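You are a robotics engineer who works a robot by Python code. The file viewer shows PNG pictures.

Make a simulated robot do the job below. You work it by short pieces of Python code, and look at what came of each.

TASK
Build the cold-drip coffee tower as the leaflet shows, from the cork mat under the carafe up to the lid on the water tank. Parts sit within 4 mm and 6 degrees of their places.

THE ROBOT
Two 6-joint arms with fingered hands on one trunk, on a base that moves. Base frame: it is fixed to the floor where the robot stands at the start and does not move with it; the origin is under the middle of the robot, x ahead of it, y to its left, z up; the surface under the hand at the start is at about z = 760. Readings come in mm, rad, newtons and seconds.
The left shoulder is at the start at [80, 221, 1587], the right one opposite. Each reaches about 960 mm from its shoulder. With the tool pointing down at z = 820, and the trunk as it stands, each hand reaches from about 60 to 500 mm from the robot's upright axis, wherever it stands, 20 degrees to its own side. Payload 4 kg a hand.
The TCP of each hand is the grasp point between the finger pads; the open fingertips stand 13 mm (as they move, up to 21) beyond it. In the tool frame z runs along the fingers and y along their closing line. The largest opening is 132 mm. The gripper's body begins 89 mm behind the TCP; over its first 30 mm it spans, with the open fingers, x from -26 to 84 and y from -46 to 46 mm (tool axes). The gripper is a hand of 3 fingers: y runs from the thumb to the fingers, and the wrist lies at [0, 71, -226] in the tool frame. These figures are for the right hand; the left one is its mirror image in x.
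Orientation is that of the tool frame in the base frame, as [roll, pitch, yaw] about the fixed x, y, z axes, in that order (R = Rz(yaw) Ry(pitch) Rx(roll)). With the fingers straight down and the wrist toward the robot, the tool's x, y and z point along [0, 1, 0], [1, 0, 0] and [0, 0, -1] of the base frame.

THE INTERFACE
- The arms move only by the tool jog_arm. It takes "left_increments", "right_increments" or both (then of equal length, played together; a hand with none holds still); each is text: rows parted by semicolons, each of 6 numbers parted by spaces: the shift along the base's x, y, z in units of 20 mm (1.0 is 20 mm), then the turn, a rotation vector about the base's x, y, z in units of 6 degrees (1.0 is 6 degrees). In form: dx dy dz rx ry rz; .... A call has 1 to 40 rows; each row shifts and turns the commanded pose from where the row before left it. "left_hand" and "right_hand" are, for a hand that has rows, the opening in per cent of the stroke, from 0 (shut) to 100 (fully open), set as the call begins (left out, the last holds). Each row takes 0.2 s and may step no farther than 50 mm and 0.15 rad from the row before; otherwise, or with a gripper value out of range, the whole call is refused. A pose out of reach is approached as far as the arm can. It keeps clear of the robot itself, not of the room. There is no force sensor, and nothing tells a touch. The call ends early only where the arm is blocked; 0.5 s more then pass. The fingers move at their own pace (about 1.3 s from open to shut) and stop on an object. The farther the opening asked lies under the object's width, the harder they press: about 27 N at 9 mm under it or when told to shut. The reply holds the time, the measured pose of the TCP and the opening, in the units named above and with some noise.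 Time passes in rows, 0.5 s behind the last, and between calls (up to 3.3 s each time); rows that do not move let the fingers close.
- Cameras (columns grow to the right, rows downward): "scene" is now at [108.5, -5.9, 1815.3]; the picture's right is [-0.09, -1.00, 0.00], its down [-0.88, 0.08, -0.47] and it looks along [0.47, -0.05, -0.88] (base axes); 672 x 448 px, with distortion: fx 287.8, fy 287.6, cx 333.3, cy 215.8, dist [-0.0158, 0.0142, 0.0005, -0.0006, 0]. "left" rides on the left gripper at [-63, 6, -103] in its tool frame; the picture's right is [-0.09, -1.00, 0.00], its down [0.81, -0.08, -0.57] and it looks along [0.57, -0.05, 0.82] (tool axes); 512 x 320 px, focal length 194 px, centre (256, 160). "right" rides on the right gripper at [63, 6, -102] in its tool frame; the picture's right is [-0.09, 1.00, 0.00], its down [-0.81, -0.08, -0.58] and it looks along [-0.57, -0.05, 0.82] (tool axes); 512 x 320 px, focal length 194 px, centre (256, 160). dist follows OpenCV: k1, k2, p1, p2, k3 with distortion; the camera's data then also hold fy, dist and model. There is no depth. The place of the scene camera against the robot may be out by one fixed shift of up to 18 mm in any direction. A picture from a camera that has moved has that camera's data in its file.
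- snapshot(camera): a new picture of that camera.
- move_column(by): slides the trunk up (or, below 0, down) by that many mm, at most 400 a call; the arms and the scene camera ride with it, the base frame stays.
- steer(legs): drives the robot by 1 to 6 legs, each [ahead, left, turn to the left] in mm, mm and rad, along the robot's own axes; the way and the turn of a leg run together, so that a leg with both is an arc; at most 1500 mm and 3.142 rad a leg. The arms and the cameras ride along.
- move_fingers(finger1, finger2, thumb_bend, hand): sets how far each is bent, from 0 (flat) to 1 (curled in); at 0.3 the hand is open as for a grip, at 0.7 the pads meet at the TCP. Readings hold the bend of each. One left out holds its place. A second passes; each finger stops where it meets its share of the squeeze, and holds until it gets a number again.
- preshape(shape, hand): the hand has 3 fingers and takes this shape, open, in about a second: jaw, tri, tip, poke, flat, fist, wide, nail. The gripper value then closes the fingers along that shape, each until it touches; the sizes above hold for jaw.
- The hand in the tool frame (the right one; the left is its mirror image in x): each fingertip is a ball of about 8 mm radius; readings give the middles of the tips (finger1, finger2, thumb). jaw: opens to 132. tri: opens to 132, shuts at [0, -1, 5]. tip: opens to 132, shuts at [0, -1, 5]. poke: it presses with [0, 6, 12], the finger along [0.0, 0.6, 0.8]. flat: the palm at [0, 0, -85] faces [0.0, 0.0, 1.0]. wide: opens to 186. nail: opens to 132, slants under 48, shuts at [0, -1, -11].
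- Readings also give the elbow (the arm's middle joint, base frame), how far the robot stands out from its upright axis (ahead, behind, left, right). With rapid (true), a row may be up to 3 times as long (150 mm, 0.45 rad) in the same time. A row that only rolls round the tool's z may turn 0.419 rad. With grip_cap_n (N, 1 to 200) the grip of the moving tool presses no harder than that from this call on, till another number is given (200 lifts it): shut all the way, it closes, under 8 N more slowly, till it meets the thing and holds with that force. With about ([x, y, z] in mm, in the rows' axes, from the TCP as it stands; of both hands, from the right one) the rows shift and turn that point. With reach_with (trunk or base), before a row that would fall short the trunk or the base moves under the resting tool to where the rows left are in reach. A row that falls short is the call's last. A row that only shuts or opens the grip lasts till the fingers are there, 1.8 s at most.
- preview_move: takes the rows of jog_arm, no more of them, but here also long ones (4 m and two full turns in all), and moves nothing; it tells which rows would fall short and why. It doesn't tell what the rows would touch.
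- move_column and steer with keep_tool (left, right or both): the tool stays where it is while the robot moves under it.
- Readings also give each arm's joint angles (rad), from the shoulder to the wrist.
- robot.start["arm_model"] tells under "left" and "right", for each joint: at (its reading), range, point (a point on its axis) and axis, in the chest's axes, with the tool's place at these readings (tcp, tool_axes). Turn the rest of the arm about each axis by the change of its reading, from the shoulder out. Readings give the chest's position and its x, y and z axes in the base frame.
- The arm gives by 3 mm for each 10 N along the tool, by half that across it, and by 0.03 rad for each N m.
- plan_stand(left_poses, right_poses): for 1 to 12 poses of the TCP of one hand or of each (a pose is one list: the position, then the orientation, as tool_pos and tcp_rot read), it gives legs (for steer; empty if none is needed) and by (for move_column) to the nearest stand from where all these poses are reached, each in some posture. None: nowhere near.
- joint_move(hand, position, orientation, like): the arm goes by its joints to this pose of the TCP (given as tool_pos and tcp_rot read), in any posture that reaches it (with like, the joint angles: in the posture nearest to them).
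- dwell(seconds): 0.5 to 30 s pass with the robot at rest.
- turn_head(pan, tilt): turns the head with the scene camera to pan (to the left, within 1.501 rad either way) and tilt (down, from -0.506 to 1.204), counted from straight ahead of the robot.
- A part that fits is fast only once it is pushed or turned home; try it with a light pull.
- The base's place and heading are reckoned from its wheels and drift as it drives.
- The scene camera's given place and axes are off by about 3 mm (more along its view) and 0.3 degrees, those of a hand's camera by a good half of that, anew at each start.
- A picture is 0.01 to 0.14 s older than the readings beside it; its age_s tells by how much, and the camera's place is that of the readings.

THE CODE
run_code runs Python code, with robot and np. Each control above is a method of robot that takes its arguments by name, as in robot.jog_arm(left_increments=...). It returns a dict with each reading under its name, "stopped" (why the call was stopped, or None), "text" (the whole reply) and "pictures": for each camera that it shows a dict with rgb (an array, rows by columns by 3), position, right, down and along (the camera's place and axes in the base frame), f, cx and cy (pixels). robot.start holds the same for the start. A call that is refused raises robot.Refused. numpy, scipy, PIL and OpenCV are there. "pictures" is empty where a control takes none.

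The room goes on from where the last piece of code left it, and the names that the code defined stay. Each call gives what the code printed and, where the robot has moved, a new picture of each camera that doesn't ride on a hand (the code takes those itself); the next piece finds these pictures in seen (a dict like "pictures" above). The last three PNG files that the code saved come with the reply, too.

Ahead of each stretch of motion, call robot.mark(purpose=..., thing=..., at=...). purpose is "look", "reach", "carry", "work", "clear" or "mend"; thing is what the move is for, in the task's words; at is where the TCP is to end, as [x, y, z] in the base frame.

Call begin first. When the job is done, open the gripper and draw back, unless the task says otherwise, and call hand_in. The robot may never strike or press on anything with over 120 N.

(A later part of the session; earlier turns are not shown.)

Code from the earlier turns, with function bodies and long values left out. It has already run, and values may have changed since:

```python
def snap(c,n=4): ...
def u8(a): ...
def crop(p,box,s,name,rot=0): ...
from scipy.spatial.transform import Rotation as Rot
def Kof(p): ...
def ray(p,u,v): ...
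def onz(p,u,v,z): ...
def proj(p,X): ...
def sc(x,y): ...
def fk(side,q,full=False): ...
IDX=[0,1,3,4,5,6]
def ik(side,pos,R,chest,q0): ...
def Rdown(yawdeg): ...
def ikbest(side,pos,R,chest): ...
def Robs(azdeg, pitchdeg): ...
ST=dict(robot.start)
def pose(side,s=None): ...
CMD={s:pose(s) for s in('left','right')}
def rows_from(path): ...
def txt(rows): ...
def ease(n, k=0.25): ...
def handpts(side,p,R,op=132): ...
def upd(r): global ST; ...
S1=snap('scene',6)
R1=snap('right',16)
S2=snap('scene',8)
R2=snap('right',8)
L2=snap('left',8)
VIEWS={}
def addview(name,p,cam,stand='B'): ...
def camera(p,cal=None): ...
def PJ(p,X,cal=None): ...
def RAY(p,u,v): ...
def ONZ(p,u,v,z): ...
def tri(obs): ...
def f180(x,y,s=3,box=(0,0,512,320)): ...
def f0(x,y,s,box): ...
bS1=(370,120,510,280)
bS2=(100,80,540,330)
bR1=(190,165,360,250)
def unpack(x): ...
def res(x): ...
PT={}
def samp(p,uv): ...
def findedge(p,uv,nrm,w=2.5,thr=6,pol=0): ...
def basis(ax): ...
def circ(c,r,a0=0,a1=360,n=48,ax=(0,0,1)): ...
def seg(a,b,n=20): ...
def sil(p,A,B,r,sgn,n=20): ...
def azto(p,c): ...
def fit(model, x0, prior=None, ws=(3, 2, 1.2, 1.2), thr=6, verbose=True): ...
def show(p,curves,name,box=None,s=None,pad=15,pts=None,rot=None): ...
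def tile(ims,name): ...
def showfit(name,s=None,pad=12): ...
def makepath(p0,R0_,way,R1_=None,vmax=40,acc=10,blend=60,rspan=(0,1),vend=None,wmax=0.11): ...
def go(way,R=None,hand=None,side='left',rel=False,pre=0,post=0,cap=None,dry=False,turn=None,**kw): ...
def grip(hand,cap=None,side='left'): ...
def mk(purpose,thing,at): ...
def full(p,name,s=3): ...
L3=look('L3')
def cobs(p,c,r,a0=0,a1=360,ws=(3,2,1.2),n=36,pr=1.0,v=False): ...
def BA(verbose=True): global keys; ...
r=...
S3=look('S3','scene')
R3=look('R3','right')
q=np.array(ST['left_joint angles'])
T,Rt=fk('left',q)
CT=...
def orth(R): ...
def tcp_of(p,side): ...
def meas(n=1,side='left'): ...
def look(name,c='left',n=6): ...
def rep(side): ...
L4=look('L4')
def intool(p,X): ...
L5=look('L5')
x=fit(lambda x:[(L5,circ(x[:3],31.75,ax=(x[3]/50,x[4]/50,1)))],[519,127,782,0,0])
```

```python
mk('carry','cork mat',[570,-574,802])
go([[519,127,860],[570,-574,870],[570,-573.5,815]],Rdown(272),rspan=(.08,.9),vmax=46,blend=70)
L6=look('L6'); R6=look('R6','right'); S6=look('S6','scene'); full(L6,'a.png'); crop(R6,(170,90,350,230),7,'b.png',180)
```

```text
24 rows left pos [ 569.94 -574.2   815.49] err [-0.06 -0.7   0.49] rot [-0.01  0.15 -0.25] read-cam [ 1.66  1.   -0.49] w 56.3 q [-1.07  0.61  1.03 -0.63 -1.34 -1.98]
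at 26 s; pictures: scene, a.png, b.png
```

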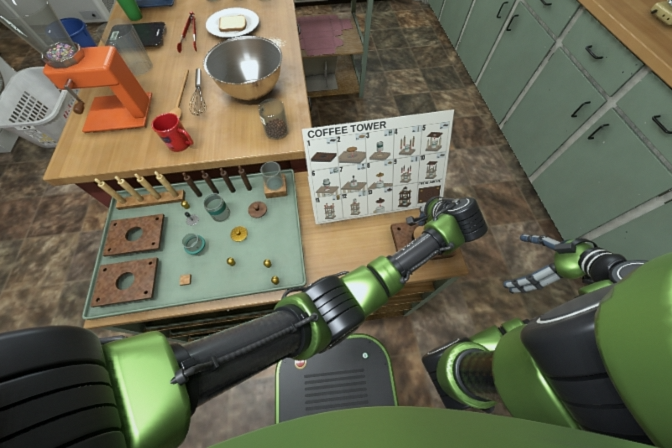

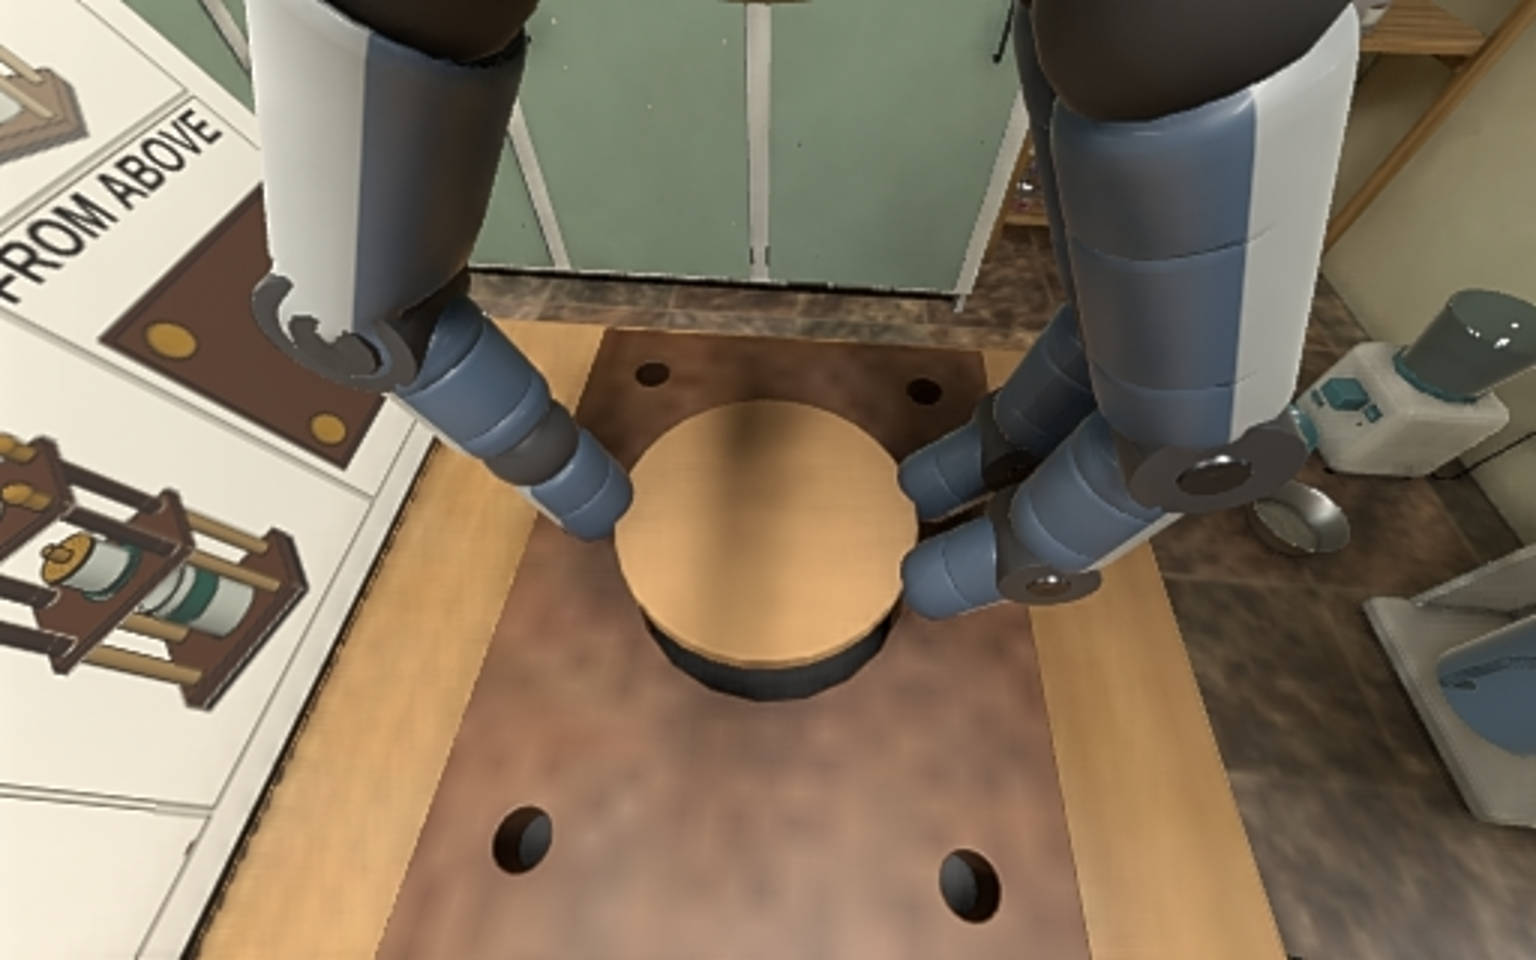

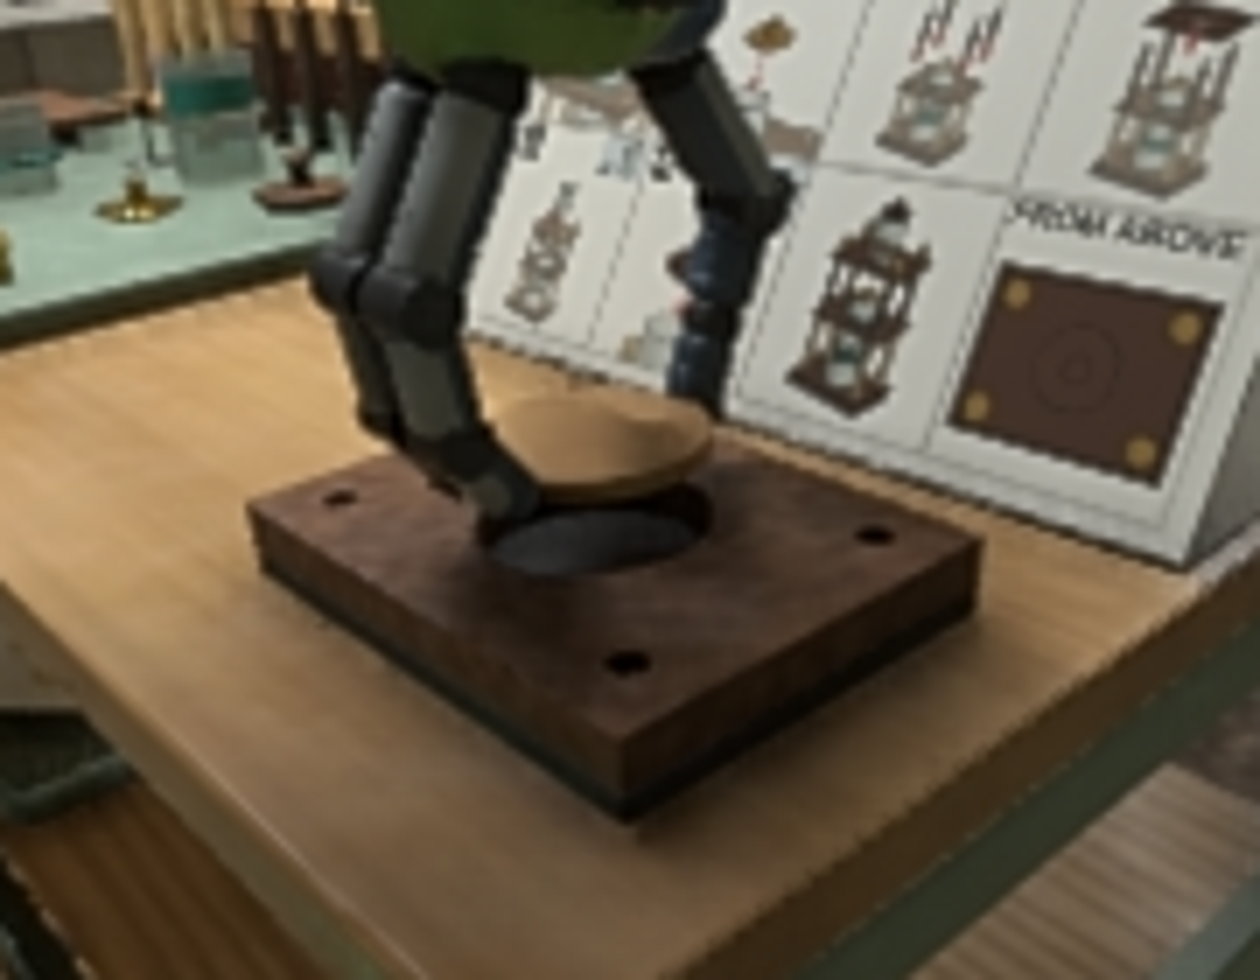

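```python
HX,HY=42.,62.
HK={'FL':(-1,1),'BL':(1,1),'BR':(1,-1),'FR':(-1,-1)}
def frame(x):  # x,y,z,yaw deg,[tilt about x, tilt about y deg]
    t=x[4:6] if len(x)>4 else (0,0)
    return np.array(x[:3]),Rot.from_rotvec(np.radians([t[0],t[1],0])).as_matrix()@Rot.from_rotvec([0,0,np.radians(x[3])]).as_matrix()
def tf(x,Pts): o,R=frame(x); return o+np.atleast_2d(Pts)@R.T
def hole(x,k,dz=0): return tf(x,[HK[k][0]*HX,HK[k][1]*HY,dz])[0]
def holes_model(p,x,ks,r=5): return [(p,tf(x,circ([HK[k][0]*HX,HK[k][1]*HY,0],r,n=24))) for k in ks]
B0=np.array([569.8,-573.6,788,2.6,0,0])
xb=fit(lambda x:holes_model(L6,x[:6],HK,x[6]),[*B0,5],prior=[5,5,5,2,.3,.3,1],ws=(4,3,2,1.2)); showfit('a.png')
xm=fit(lambda x:[(L6,circ(x[:3],31.75,ax=(x[3]/50,x[4]/50,1)))],[570,-575,813,0,0]); print('mat tool',intool(L6,xm[:3]),'mat-base',xm[:3]-xb[:3])
print('rim',fit(lambda x:[(L6,tf(xb[:6],circ([x[0],x[1],0],x[2],30,150)))],[0,0,32.5],prior=[3,.3,3]))
xbR=fit(lambda x:holes_model(R6,x[:6],('FL','FR','BR'),4.8)+[(R6,tf(x[:6],circ([0,0,0],32.4,190,330)))],B0,prior=[5,5,1,2,.2,.2],ws=(2,1.5,1.2))
xmR=fit(lambda x:[(R6,circ(x[:3],31.75,-40,20)),(R6,circ(x[:3],31.75,60,130))],xm[:3]-xb[:3]+xbR[:3],prior=[3,3,.5],ws=(1.5,1.2)); print('R mat-base',xmR-xbR[:3])
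d=xm[:3]-xb[:3]+xbR[:3]
show(R6,[circ(d,31.75),circ(d-[0,0,6],31.75,200,330),tf(xbR,circ([0,0,0],32.4)),tf(xbR,circ([0,0,-20],32.4,0,120))],'b.png')
```

```text
fit [ 570.11 -575.23  788.93    2.27   -0.01    0.08    5.51] n 96 of 96 med px 0.11
fit [ 570.74 -574.05  813.24   -0.44    2.76] n 46 of 48 med px 0.22
mat tool [-0.12 -0.81  2.24] mat-base [ 0.62  1.18 24.32]
fit [-0.12  0.12 32.81] n 48 of 48 med px 0.2
rim [-0.12  0.12 32.81]
fit [ 569.38 -575.56  789.06    2.59   -0.06    0.23] n 119 of 120 med px 0.1
fit [ 571.43 -575.27  813.14] n 90 of 96 med px 0.15
R mat-base [ 2.04  0.29 24.09]
at 26 s; pictures: a.png, b.png
```

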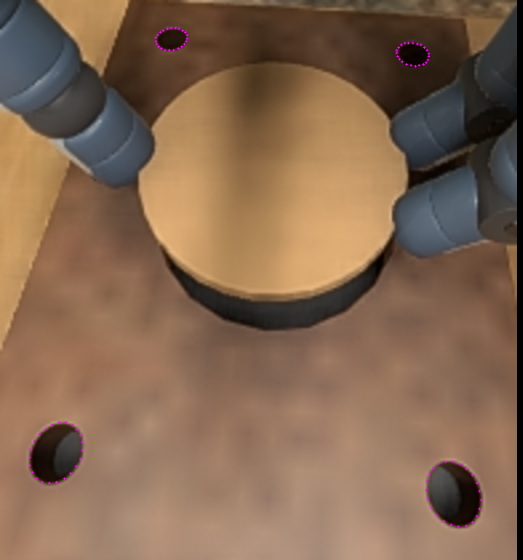

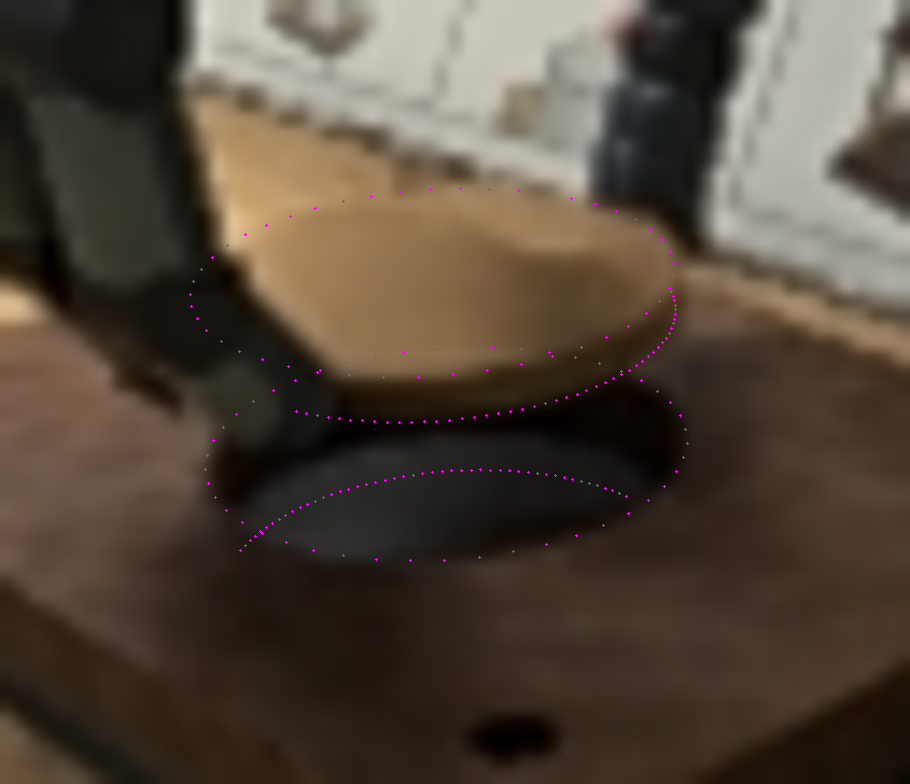

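```python
def step(d,**kw):
    kw.setdefault('vmax',8); kw.setdefault('acc',4)
    side=kw.get('side','left'); return go([CMD[side][0]+np.array(d,float)],rel=True,**kw)
go([CMD['left'][0]+[-.8,-.5,-4],CMD['left'][0]+[-.8,-.5,-13]],rel=True,vmax=6,acc=4)
L7=look('L7')
xb=fit(lambda x:holes_model(L7,x,HK,5.5),xb[:6],prior=[5,5,5,2,.3,.3],ws=(4,3,2,1.2))
xm=fit(lambda x:[(L7,circ(x[:3],31.75,-180+25,-25)),(L7,circ(x[:3]-[0,0,6],31.75,50,130))],L7['tcp']+L7['tR']@[.5,-.6,2.3],ws=(2,1.2)); print('mat tool',intool(L7,xm[:3]),'mat-base',xm[:3]-xb[:3])
showfit('a.png')
```

```text
4 rows left pos [ 570.36 -574.77  802.17] err [ 1.16 -0.77  0.17] rot [ 0.    0.18 -0.18] read-cam [-1.06  0.67  0.53] w 56.3 q [-1.08  0.61  0.99 -0.64 -1.31 -1.95]
fit [ 571.45 -575.96  788.59    2.35   -0.01   -0.02] n 96 of 96 med px 0.19
fit [ 571.4  -575.67  800.29] n 96 of 96 med px 0.1
mat tool [ 0.93 -1.01  1.87] mat-base [-0.05  0.29 11.7 ]
at 27 s; pictures: scene, a.png
```

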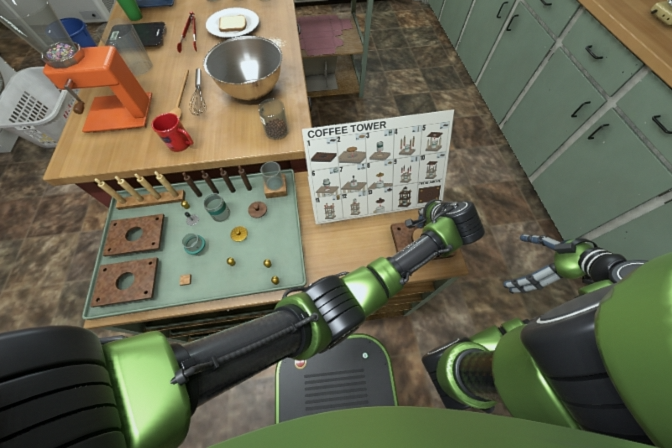

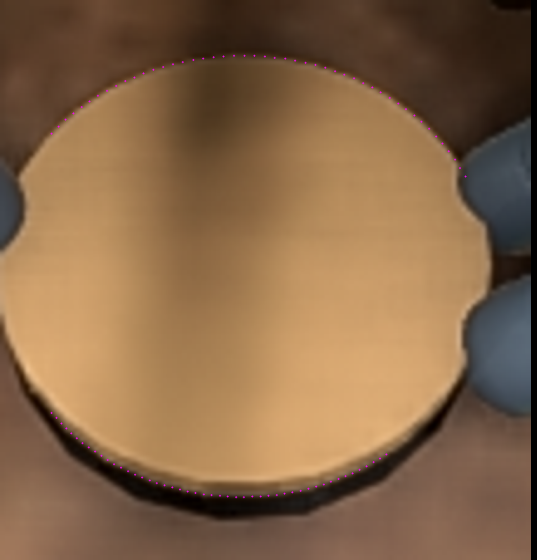

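```python
mk('clear','cork mat',CMD['left'][0])
grip(60)
L8=look('L8'); R8=look('R8','right'); tile([show(L8,[circ(xb[:3]-[0,0,8],31.5)],None,s=6,pad=25),show(R8,[circ(xbR[:3]-[0,0,8],31.5)],None,s=10,pad=20)],'a.png')
```

```text
left pos [ 570.39 -574.59  801.98] err [ 1.19 -0.59 -0.02] rot [-0.    0.17 -0.17] read-cam [-1.09  0.59  0.62] w 76.9 q [-1.08  0.61  0.99 -0.64 -1.31 -1.95]
[[-11.9, 46.9, 5.8], [12.2, 46.6, 4.8], [-0.1, -48.4, 3.8]]
at 28 s; pictures: scene, a.png
```

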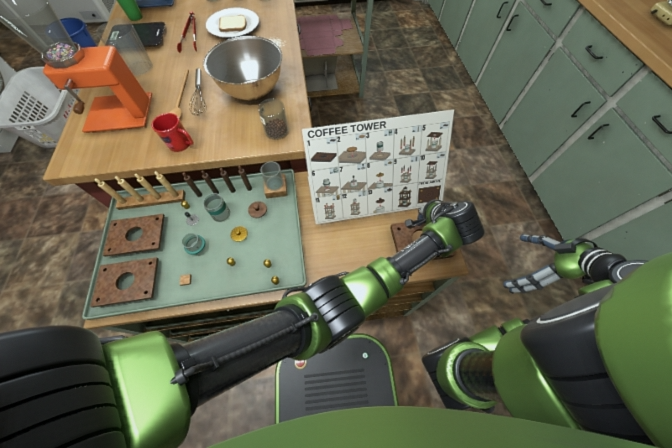

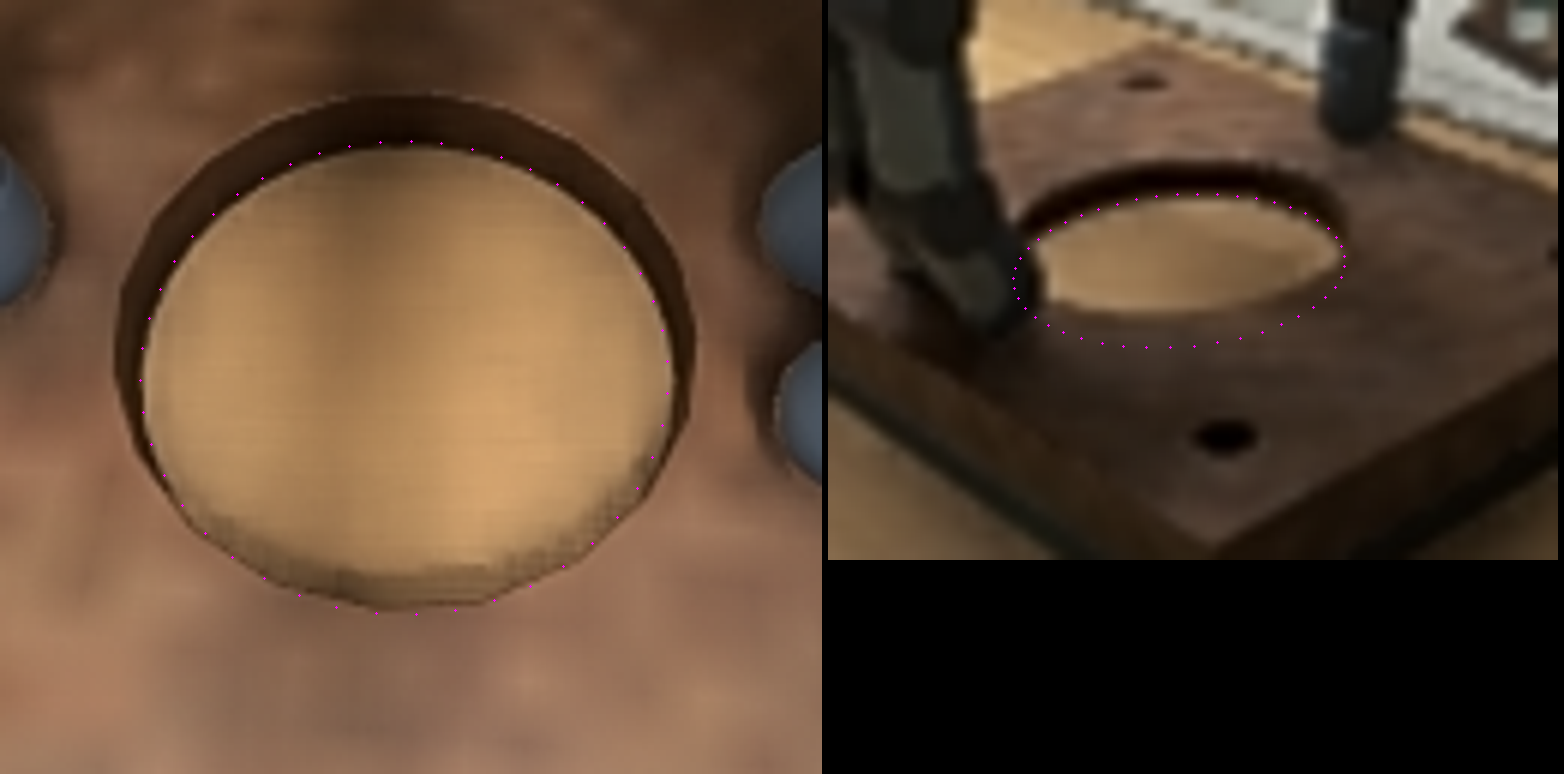

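```python
c=tri({'L2':f180(920,280),'S2':f0(402,425,3.5,bS2),'R1':f180(942,264,9,bR1)}); print('carafe rim',c)
xc=fit(lambda x:[(v,circ(x[:3],x[3])) for v in (L2,S6,S1)],[*c,28],ws=(1.5,1.2)); showfit('a.png')
def band(x):
    out=[]
    for v in (L2,L3):
        a=azto(v,x); out+=[(v,circ([x[0],x[1],x[2]],x[4],a-75,a+75,20)),(v,circ([x[0],x[1],x[3]],x[4],a-75,a+75,20))]
        out+=[(v,sil(v,[x[0],x[1],x[2]+2],[x[0],x[1],x[3]-2],x[4],s_,8)) for s_ in(-1,1)]
    v=R1; a=azto(v,x); out+=[(v,circ([x[0],x[1],x[2]],x[4],a-60,a+60,8)),(v,circ([x[0],x[1],x[3]],x[4],a-60,a+60,8))]+[(v,sil(v,[x[0],x[1],x[2]+2],[x[0],x[1],x[3]-2],x[4],s_,4)) for s_ in(-1,1)]
    return out
xcb=fit(band,[xc[0],xc[1],xc[2]-40,xc[2]-15,29],ws=(4,3,2,1.2)); showfit('b.png')
c=tri({'L2':f180(863,468),'L3':f180(789,230),'L4':f180(801,88),'S2':f0(320,561,3.5,bS2)}); print('cup rim',c)
xcup=fit(lambda x:[(v,circ(x[:3],x[3])) for v in (L2,L3,L4,S6)],[*c,24],ws=(2,1.2)); 
def ring(x): return [(v,circ([x[0],x[1],x[2]],x[3],azto(v,x)-130,azto(v,x)+130)) for v in (L2,L3,L4,S6)]
xring=fit(ring,[xcup[0],xcup[1],789,30],ws=(2,1.2))
tile([show(v,[circ(xcup[:3],xcup[3]),circ(xring[:3],xring[3]),circ([xcup[0],xcup[1],764],xcup[3])],None,s=7) for v in (L3,L4)],'c.png')
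```

```text
carafe rim [728.18  40.81 844.41]
fit [724.41  41.19 846.32  27.22] n 117 of 144 med px 0.46
fit [725.71  41.6  813.64 835.23  30.11] n 134 of 136 med px 0.22
cup rim [615.08 103.31 823.34]
fit [613.38 103.97 825.31  22.44] n 170 of 192 med px 0.39
fit [616.96 103.11 788.79  30.27] n 179 of 192 med px 0.43
at 28 s; pictures: a.png, b.png, c.png
```

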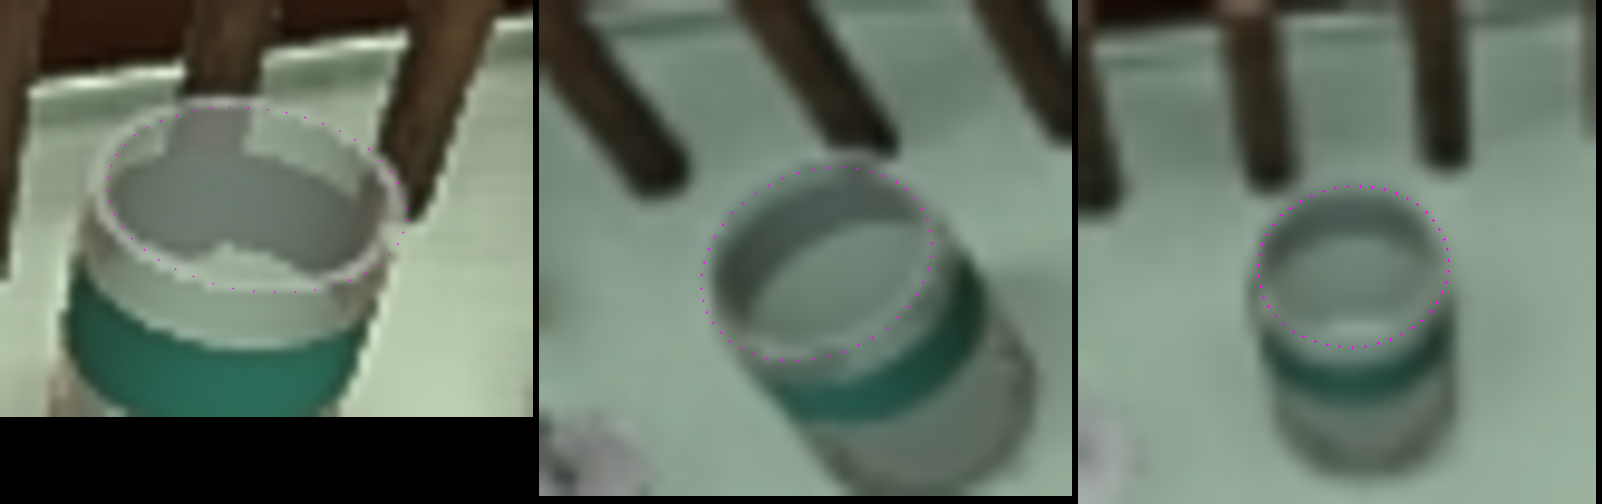

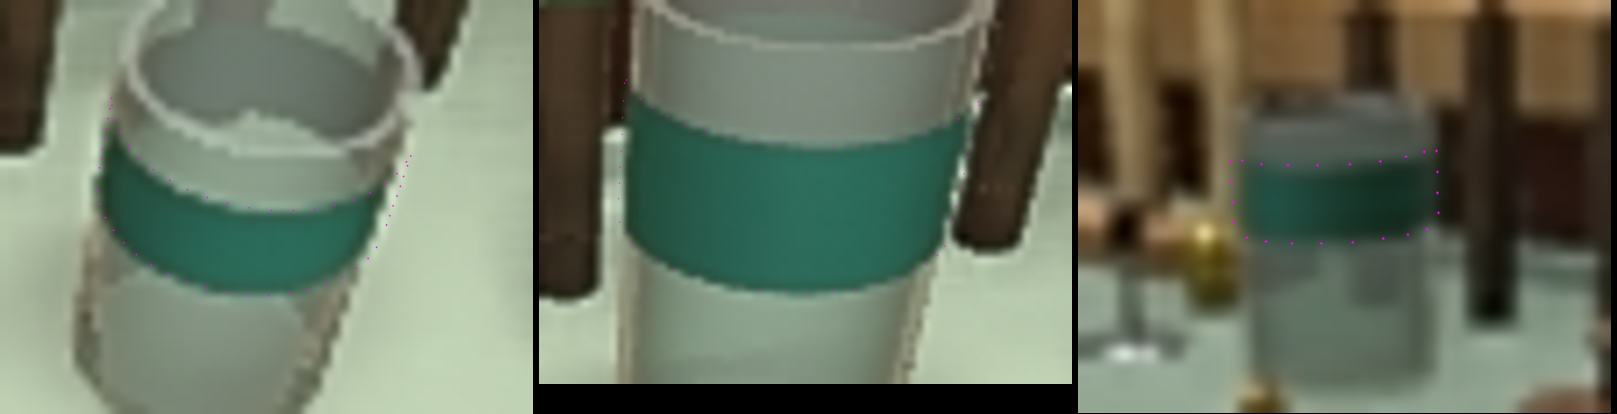

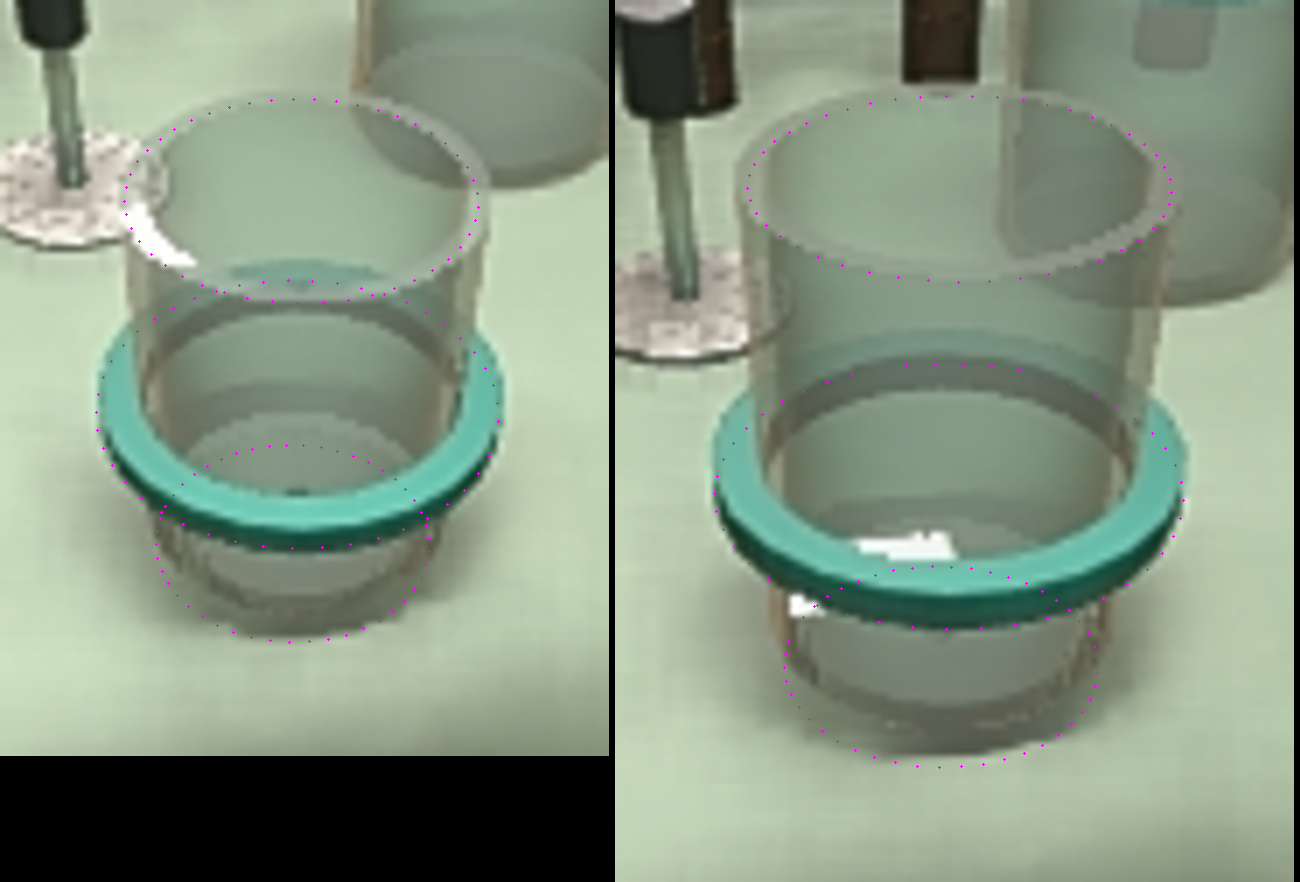

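```python
def onplane(p,uv,o0,n):
    o,d=RAY(p,*uv); return o+d*((o0-o)@n)/(d@n)
bR6=(170,90,350,230); T,Rm=L6['tcp']+[-.7,-.3,0],L6['tR']
for nm,xy,xo in [('MCP',(480,75),12),('PIP',(420,305),12),('DIP',(462,462),12),('tip',(512,492),12),('PIP far',(345,275),-12),('tMCP',(675,70),0),('tPIP',(755,205),0),('tPIPouter',(793,195),0),('tDIP',(705,330),0)]:
    print(nm,(onplane(R6,f180(*xy,7,bR6),T+Rm[:,0]*xo,Rm[:,0])-T)@Rm)
LF=[tri({'S2':f0(711,170,3.5,bS2),'R2':f180(722,131),'S1':f0(113,192,8,bS1)}),tri({'S2':f0(759,504,3.5,bS2),'R2':f180(637,398),'S1':f0(112,752,8,bS1),'R1':f180(925,425)}),tri({'S2':f0(1199,436,3.5,bS2),'R2':f180(998,516),'S1':f0(862,638,8,bS1)})]
print(LF)
print('table edge',tri({'L2':f180(62,230),'L1':f180(537,95),'S0':(181,180)}))
for k,o in {'tank rim':{'S2':f0(600,316,3.5,bS2),'R1':f180(1397,200,9,bR1),'S0':sc(1094,103)},'lid knob':{'L2':f180(1068,323),'R1':f180(1133,405,9,bR1),'S2':f0(549,439,3.5,bS2)},'gold knob':{'L3':f180(1069,236),'R1':f180(889,452,9,bR1),'S2':f0(485,529,3.5,bS2)},
 'cap1':{'L2':f180(729,331),'L3':f180(624,128),'L4':f180(613,36),'S2':f0(298,431,3.5,bS2)},'cap2':{'L2':f180(1293,567),'R1':f180(667,485,9,bR1),'S2':f0(459,633,3.5,bS2)},'cap3':{'L2':f180(1410,657),'R1':f180(799,555,9,bR1),'S2':f0(588,639,3.5,bS2)},'cap4':{'R1':f180(699,603,9,bR1),'S2':f0(615,699,3.5,bS2)}}.items():
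    PT[k]=tri(o); print(k,PT[k],{n:(PJ(VIEWS[n],PT[k])[0]-uv).round(1).tolist() for n,uv in o.items()})
```

```text
MCP [ 12.    30.38 -93.49]
PIP [ 12.    51.75 -47.59]
DIP [12.   45.71 -8.07]
tip [12.   32.68  4.15]
PIP far [-12.    56.18 -50.84]
tMCP [  0.   -36.12 -85.41]
tPIP [  0.   -63.75 -46.16]
tPIPouter [  0.   -78.87 -46.15]
tDIP [  0.   -43.66 -15.21]
[array([ 810.1 , -245.35, 1027.75]), array([ 660.98, -257.78,  764.05]), array([ 693.73, -676.77,  764.77])]
table edge [849.1  560.11 858.76]
tank rim [ 806.99 -133.9   871.84] {'S2': [-0.2, -0.6], 'R1': [0.2, -0.2], 'S0': [0.2, 0.3]}
lid knob [727.86 -74.19 798.88] {'L2': [-0.8, 0.8], 'R1': [-0.0, -0.5], 'S2': [-0.5, 0.1]}
gold knob [648.17 -19.69 788.36] {'L3': [-0.5, -0.0], 'R1': [-0.2, -0.1], 'S2': [-0.3, 0.1]}
cap1 [764.46 155.59 791.44] {'L2': [-0.8, -0.2], 'L3': [0.4, -0.1], 'L4': [0.1, -0.3], 'S2': [-0.3, -0.3]}
cap2 [529.14 -41.89 826.37] {'L2': [20.2, -1.0], 'R1': [2.2, 7.6], 'S2': [8.7, 2.8]}
cap3 [ 513.66 -123.34  801.39] {'L2': [12.5, 20.3], 'R1': [5.2, 1.1], 'S2': [3.5, 6.7]}
cap4 [ 486.13 -133.57  791.76] {'R1': [0.2, -0.1], 'S2': [0.1, -0.2]}
at 28 s; pictures: none, as the robot has not moved
```

```python
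PT['cap2']=tri({'R1':f180(667,485,9,bR1),'S2':f0(459,633,3.5,bS2)}); PT['cap3']=tri({'L2':f180(1293,567),'R1':f180(799,555,9,bR1),'S2':f0(588,639,3.5,bS2)}); PT['cap4']=tri({'L2':f180(1410,657),'R1':f180(699,603,9,bR1),'S2':f0(615,699,3.5,bS2)})
print(PT['cap2'],PT['cap3'],PT['cap4'])
def handspheres(w):
    t=w/2+8; pip=min(72,52+.32*t); dip=t+max(3,19-.22*t); S=[]
    for x,s_ in((12,1),(-12,1),(0,-1)):
        ch=[(34,-90,13),(pip,-47,13.5),(dip,-12,10),(t,4.5,8)]
        for a,b in zip(ch[:-1],ch[1:]):
            for u in np.linspace(0,1,5): c=np.array(a)*(1-u)+np.array(b)*u; S.append([x,s_*c[0],c[1],c[2]])
    for x in(-72,-45,-15,14):
        for y in(-34,0,34): S.append([x,y,-101,12])
    S+=[[0,20,-140,48],[0,50,-190,50],[0,71,-226,55]]
    return np.array(S)
BASE=np.array([570,-574.8,788.5,2.35])
OB={}  # name: (x,y,r,z0,z1)
for i in range(4):
    a=PT['L1t']+(PT['L4t']-PT['L1t'])*i/3; OB['L%d'%(i+1)]=[(a[0],a[1],8.5,767,885),(a[0],a[1],4.5,885,908)]
    a=PT['D1t']+(PT['D4t']-PT['D1t'])*i/3; OB['D%d'%(i+1)]=[(a[0],a[1],8.5,767,863),(a[0],a[1],4.5,863,886)]
OB.update({'carafe':[(726,41.5,30,767,847)],'cup':[(615,103.5,24,767,826),(615,103.5,30,788,793)],'tamp':[(712.5,131,5,767,813),(712.5,131,19,767,770)],'tank':[(807,-134,28,790,872),(807,-134,45,767,795)],
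'lid':[(728,-74,29,767,778),(728,-74,8,767,803)],'gold':[(648,-20,25,767,773),(648,-20,6,767,789)]})
for i in range(1,5): OB['cap%d'%i]=[(*PT['cap%d'%i][:2],11,767,800)]
nL=np.cross(LF[2]-LF[1],LF[0]-LF[1]); nL/=np.linalg.norm(nL); eu=(LF[2]-LF[1])/np.linalg.norm(LF[2]-LF[1]); ev=np.cross(nL,eu); ev*=np.sign(ev[2])
BOX={'b1':([668,288.5,791,3.2],[60,80,5]),'b2':([523.5,280,791,3.2],[60,80,5]),'base':([570,-574.8,776,2.35],[62,82,12.5]),'table':([1272,180,839,3.3],[400,420,20])}
def clear(path,w,skip=(),held=None,top=4):
    S=handspheres(w); 
    if held is not None: S=np.r_[S,held]
    best={}
    dense=[]
    for (p0,R0_),(p1,R1_) in zip(path[:-1],path[1:]): dense+=[(p0,R0_),((p0+p1)/2,R0_)]
    for i,(p,R) in enumerate(dense+[path[-1]]):
        C=p+S[:,:3]@R.T; r=S[:,3]; D={}
        for k,cs in OB.items():
            D[k]=min((np.hypot(np.maximum(np.hypot(C[:,0]-x,C[:,1]-y)-rr_,0),np.maximum(np.maximum(z0-C[:,2],C[:,2]-z1),0))-r).min() for x,y,rr_,z0,z1 in cs)
        for k,(x,h) in BOX.items():
            o,Rb=frame(x); D[k]=(np.linalg.norm(np.maximum(np.abs((C-o)@Rb)-h,0),axis=1)-r).min()
        Q=C-LF[1]; D['leaflet']=(np.linalg.norm(np.stack([Q@nL,Q@eu-np.clip(Q@eu,0,421),Q@ev-np.clip(Q@ev,0,304)],1),axis=1)-r).min()
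        for k,v in D.items():
            if k not in skip and (k not in best or v<best[k][0]): best[k]=(round(v,1),i//2)
    out=sorted(best.items(),key=lambda kv:kv[1][0])[:top]; print('clear',[(k,float(a),b) for k,(a,b) in out]); return out[0][1][0]
def plan(way,R,w,skip=(),held=None,turn=None,**kw):
    p0,R0_=CMD['left']; makepath.turn=turn; path=makepath(p0,R0_,way,R,**kw); return clear(path,w,skip,held)
def safego(way,R,hand=None,w=None,skip=(),held=None,mn=5,turn=None,**kw):
    gk={k:kw.pop(k) for k in('pre','post','cap') if k in kw}
    w=w if w is not None else (hand*1.318 if hand is not None else ST['left_width'])
    if plan(way,R,w,skip,held,turn,**kw)<mn: raise RuntimeError('too close')
    return go(way,R,hand=hand,rel=True,turn=turn,**kw,**gk)
mk('reach','carafe',[726,41.5,832])
safego([[570,-574,880],[620,-200,910],[726,41.5,925],[726,41.5,875]],Rdown(345),hand=62,skip=('base',),rspan=(.05,.9),vmax=46,blend=70)
L9=look('L9'); full(L9,'a.png')
```

```text
[553.64  -6.29 791.84] [ 538.75 -110.44  789.06] [ 486.65 -132.38  790.24]
clear [('carafe', 22.1, 23), ('D1', 56.7, 23), ('D2', 60.9, 23), ('tamp', 64.9, 23)]
23 rows left pos [725.72  42.38 875.  ] err [-0.28  0.88  0.  ] rot [-0.4  -0.21 -0.27] read-cam [ 0.88  0.02 -0.  ] w 80.5 q [ 0.07  0.33  1.66 -0.65 -1.69 -2.08]
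at 33 s; pictures: scene, a.png
```

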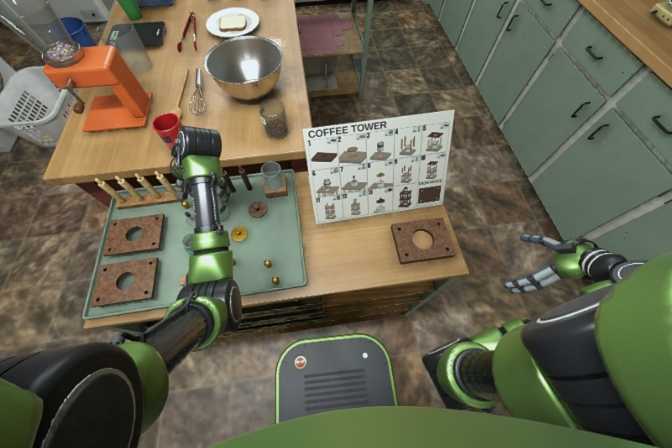

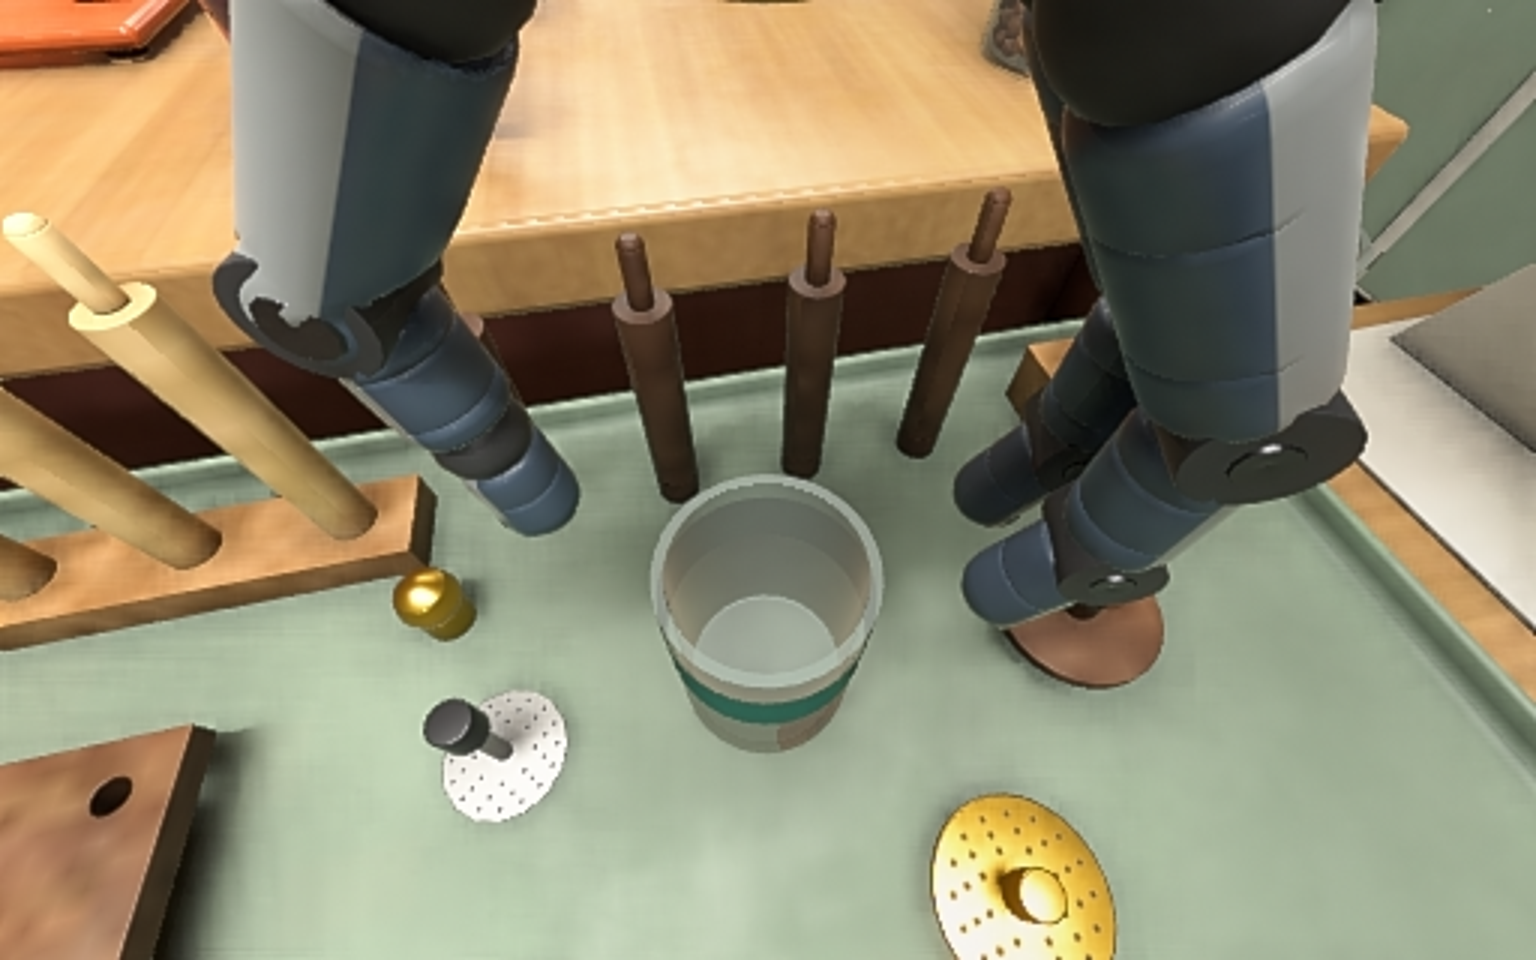

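```python
def carafe(p,x): # x,y,ztop,R,r_in,zbot
    a=azto(p,x)
    return [(p,circ(x[:3],x[3],a+75,a+285,40)),(p,circ(x[:3],x[4],a+70,a+290,30)),(p,circ([x[0],x[1],x[5]],x[3],a-45,a+45,20))]+[(p,sil(p,[x[0],x[1],x[5]+5],[x[0],x[1],x[2]-8],x[3],s_,10)) for s_ in(-1,1)]
xc=fit(lambda x:carafe(L9,x),[727,41.5,847,29,26,767],prior=[5,5,5,3,3,.3],ws=(2,1.5,1.2)); showfit('a.png'); print(intool(L9,xc[:3]))
def post(p,c,zs,zt,zb,R,r,ax=(0,0,1),parts='tpsb',zs2=None):
    # c: point on axis at height zs (shoulder)
    ax=np.array(ax,float); ax=ax/ax[2]; A=lambda z:np.array([c[0],c[1],zs])+ax*(z-zs); a=azto(p,A(zs)); out=[]
    if 'p' in parts: out+=[(p,sil(p,A(zs+5),A(zt-4),r,s_,8)) for s_ in(-1,1)]
    if 't' in parts: out+=[(p,circ(A(zs),R,a-140,a+140,24,ax))]
    if 's' in parts: out+=[(p,sil(p,A(zb+6),A(zs-4),R,s_,20)) for s_ in(-1,1)]
    if 'b' in parts: out+=[(p,circ(A(zb),R,a-55,a+55,10,ax))]
    if 'e' in parts: out+=[(p,circ(A(zt),r-.7,a+130,a+230,6,ax))]
    return out
for k,zs,zt,zb in (('L4',885,908,782),('D2',862,886,767),('D3',862,886,767),('D4',862,886,767)):
    c=OB[k][0]
    x=fit(lambda x:post(L9,x[:2],x[2],x[3],x[4],x[5],x[6],parts='tpsbe')+post(L2,x[:2]+x[7:9],x[2],x[3],x[4],x[5],x[6],parts='tpse'),[c[0],c[1],zs,zt,zb,8,4,0,0],prior=[5,5,5,5,5,2,2,.7,.7],ws=(3,2,1.5,1.2))
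    if k=='L4': showfit('b.png')
showfit('c.png')
```

```text
fit [727.5   42.77 844.54  29.42  26.27 767.01] n 110 of 110 med px 0.1
[ 1.45 -1.02 30.46]
fit [804.22 191.97 885.38 907.72 784.24   8.96   3.96  -0.99  -0.29] n 172 of 182 med px 0.1
fit [811.5   66.83 864.18 885.65 766.54   8.85   3.88  -0.62  -0.19] n 181 of 182 med px 0.17
fit [815.48  11.47 863.56 883.48 765.98   8.94   3.9   -0.04  -0.61] n 171 of 182 med px 0.19
fit [817.38 -43.13 864.45 886.49 767.05   8.91   3.83  -1.4    0.35] n 177 of 182 med px 0.11
at 33 s; pictures: a.png, b.png, c.png
```

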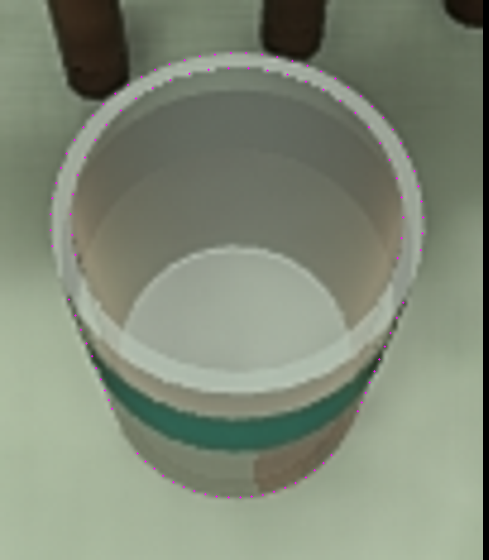

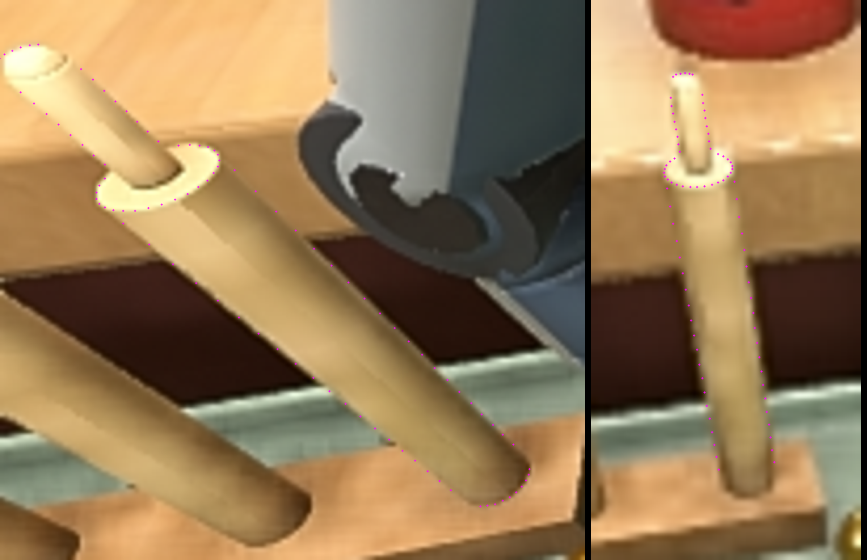

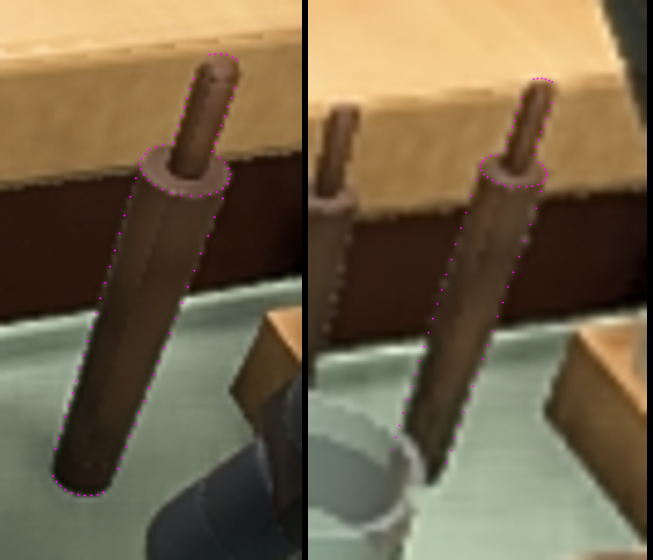

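```python
def down_to(p,X,tool_target,via=True,**kw):
    # move the tool (same orientation) so that the seen point X comes to tool_target
    d=p['tR']@(intool(p,X)-np.array(tool_target,float)); c=CMD['left'][0]
    way=[c+[d[0],d[1],d[2]*.4],c+d] if via and abs(d[2])>8 else [c+d]
    kw.setdefault('vmax',16); kw.setdefault('acc',6); print('d',d)
    return go(way,rel=True,**kw)
mk('reach','carafe',[727.5,42.5,832])
down_to(L9,xc[:3],[0,.3,-13])
grip(30,cap=15)
L10=look('L10')
def carafe2(p,x):
    ax=np.array([x[3]/50,x[4]/50,1]); a=azto(p,x); b=np.array(x[:3])-ax*77.5
    return [(p,circ(x[:3],29.4,a+125,a+235,20,ax)),(p,circ(x[:3],26.3,a+70,a+290,30,ax)),(p,circ(b,29.4,a-45,a+45,20,ax))]+[(p,sil(p,b+ax*5,b+ax*45,29.4,s_,10)) for s_ in(-1,1)]
x=fit(lambda x:carafe2(L10,x),[*(L10['tcp']+L10['tR']@[0,0,-13]),0,0],ws=(3,2,1.2)); print(intool(L10,x[:3])); show(L10,[m[1] for m in fit.last[0]],'a.png',pad=50)
```

```text
d [  1.91   0.58 -43.46]
6 rows left pos [729.    42.08 831.91] err [ 1.09 -0.    0.37] rot [-0.34 -0.14 -0.19] read-cam [ 0.2   0.02 -0.51] w 80.5 q [ 0.07  0.31  1.55 -0.65 -1.59 -2.  ]
left pos [728.97  41.95 831.8 ] err [ 1.06 -0.14  0.26] rot [-0.36 -0.12 -0.19] read-cam [ 0.03  0.05 -0.5 ] w 49.9 q [ 0.07  0.31  1.55 -0.65 -1.59 -2.  ]
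[[-11.9, 35.4, 5.4], [12.6, 32.5, 4.9], [0.5, -32.1, 2.5]]
fit [727.45  41.57 847.02  -0.21  -0.46] n 90 of 90 med px 0.11
[ -1.31   0.84 -15.22]
at 36 s; pictures: scene, a.png
```

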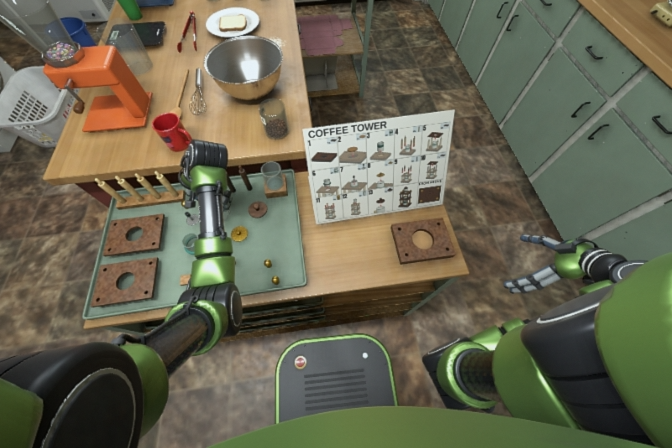

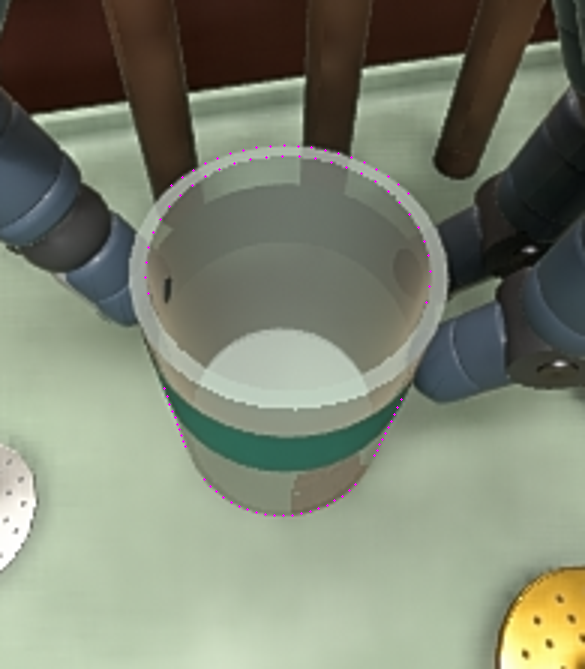

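```python
def heldcyl(r,z0,z1,x=0,y=0):
    if r<12: return np.array([[x,y,z,r] for z in np.linspace(z0+r,z1-r,10)])
    return np.array([[x+(r-3)*np.cos(t),y+(r-3)*np.sin(t),z,3] for z in np.linspace(z0+3,z1-3,4) for t in np.linspace(0,6.28,16)])
OB.pop('carafe')
mk('carry','carafe',[570,-575,842])
c=CMD['left'][0]
safego([[c[0],c[1],905],[620,-200,910],[569.5,-575,905],[569.5,-575,860]],Rdown(272),held=heldcyl(29,-15,63),rspan=(.08,.9),vmax=44,blend=60,mn=4)
L11=look('L11'); R11=look('R11','right'); tile([show(L11,[],None,box=(100,0,412,320),s=3),show(R11,[],None,box=(190,100,330,240),s=6)],'a.png')
```

```text
clear [('base', 8.5, 23), ('tamp', 42.4, 0), ('lid', 43.0, 7), ('gold', 47.5, 0)]
23 rows left pos [ 569.51 -573.83  859.68] err [ 0.01  1.17 -0.32] rot [-0.3   0.42 -0.2 ] read-cam [ 0.39 -0.87 -0.58] w 49.6 q [-1.08  0.61  1.16 -0.61 -1.44 -2.05]
at 41 s; pictures: scene, a.png
```

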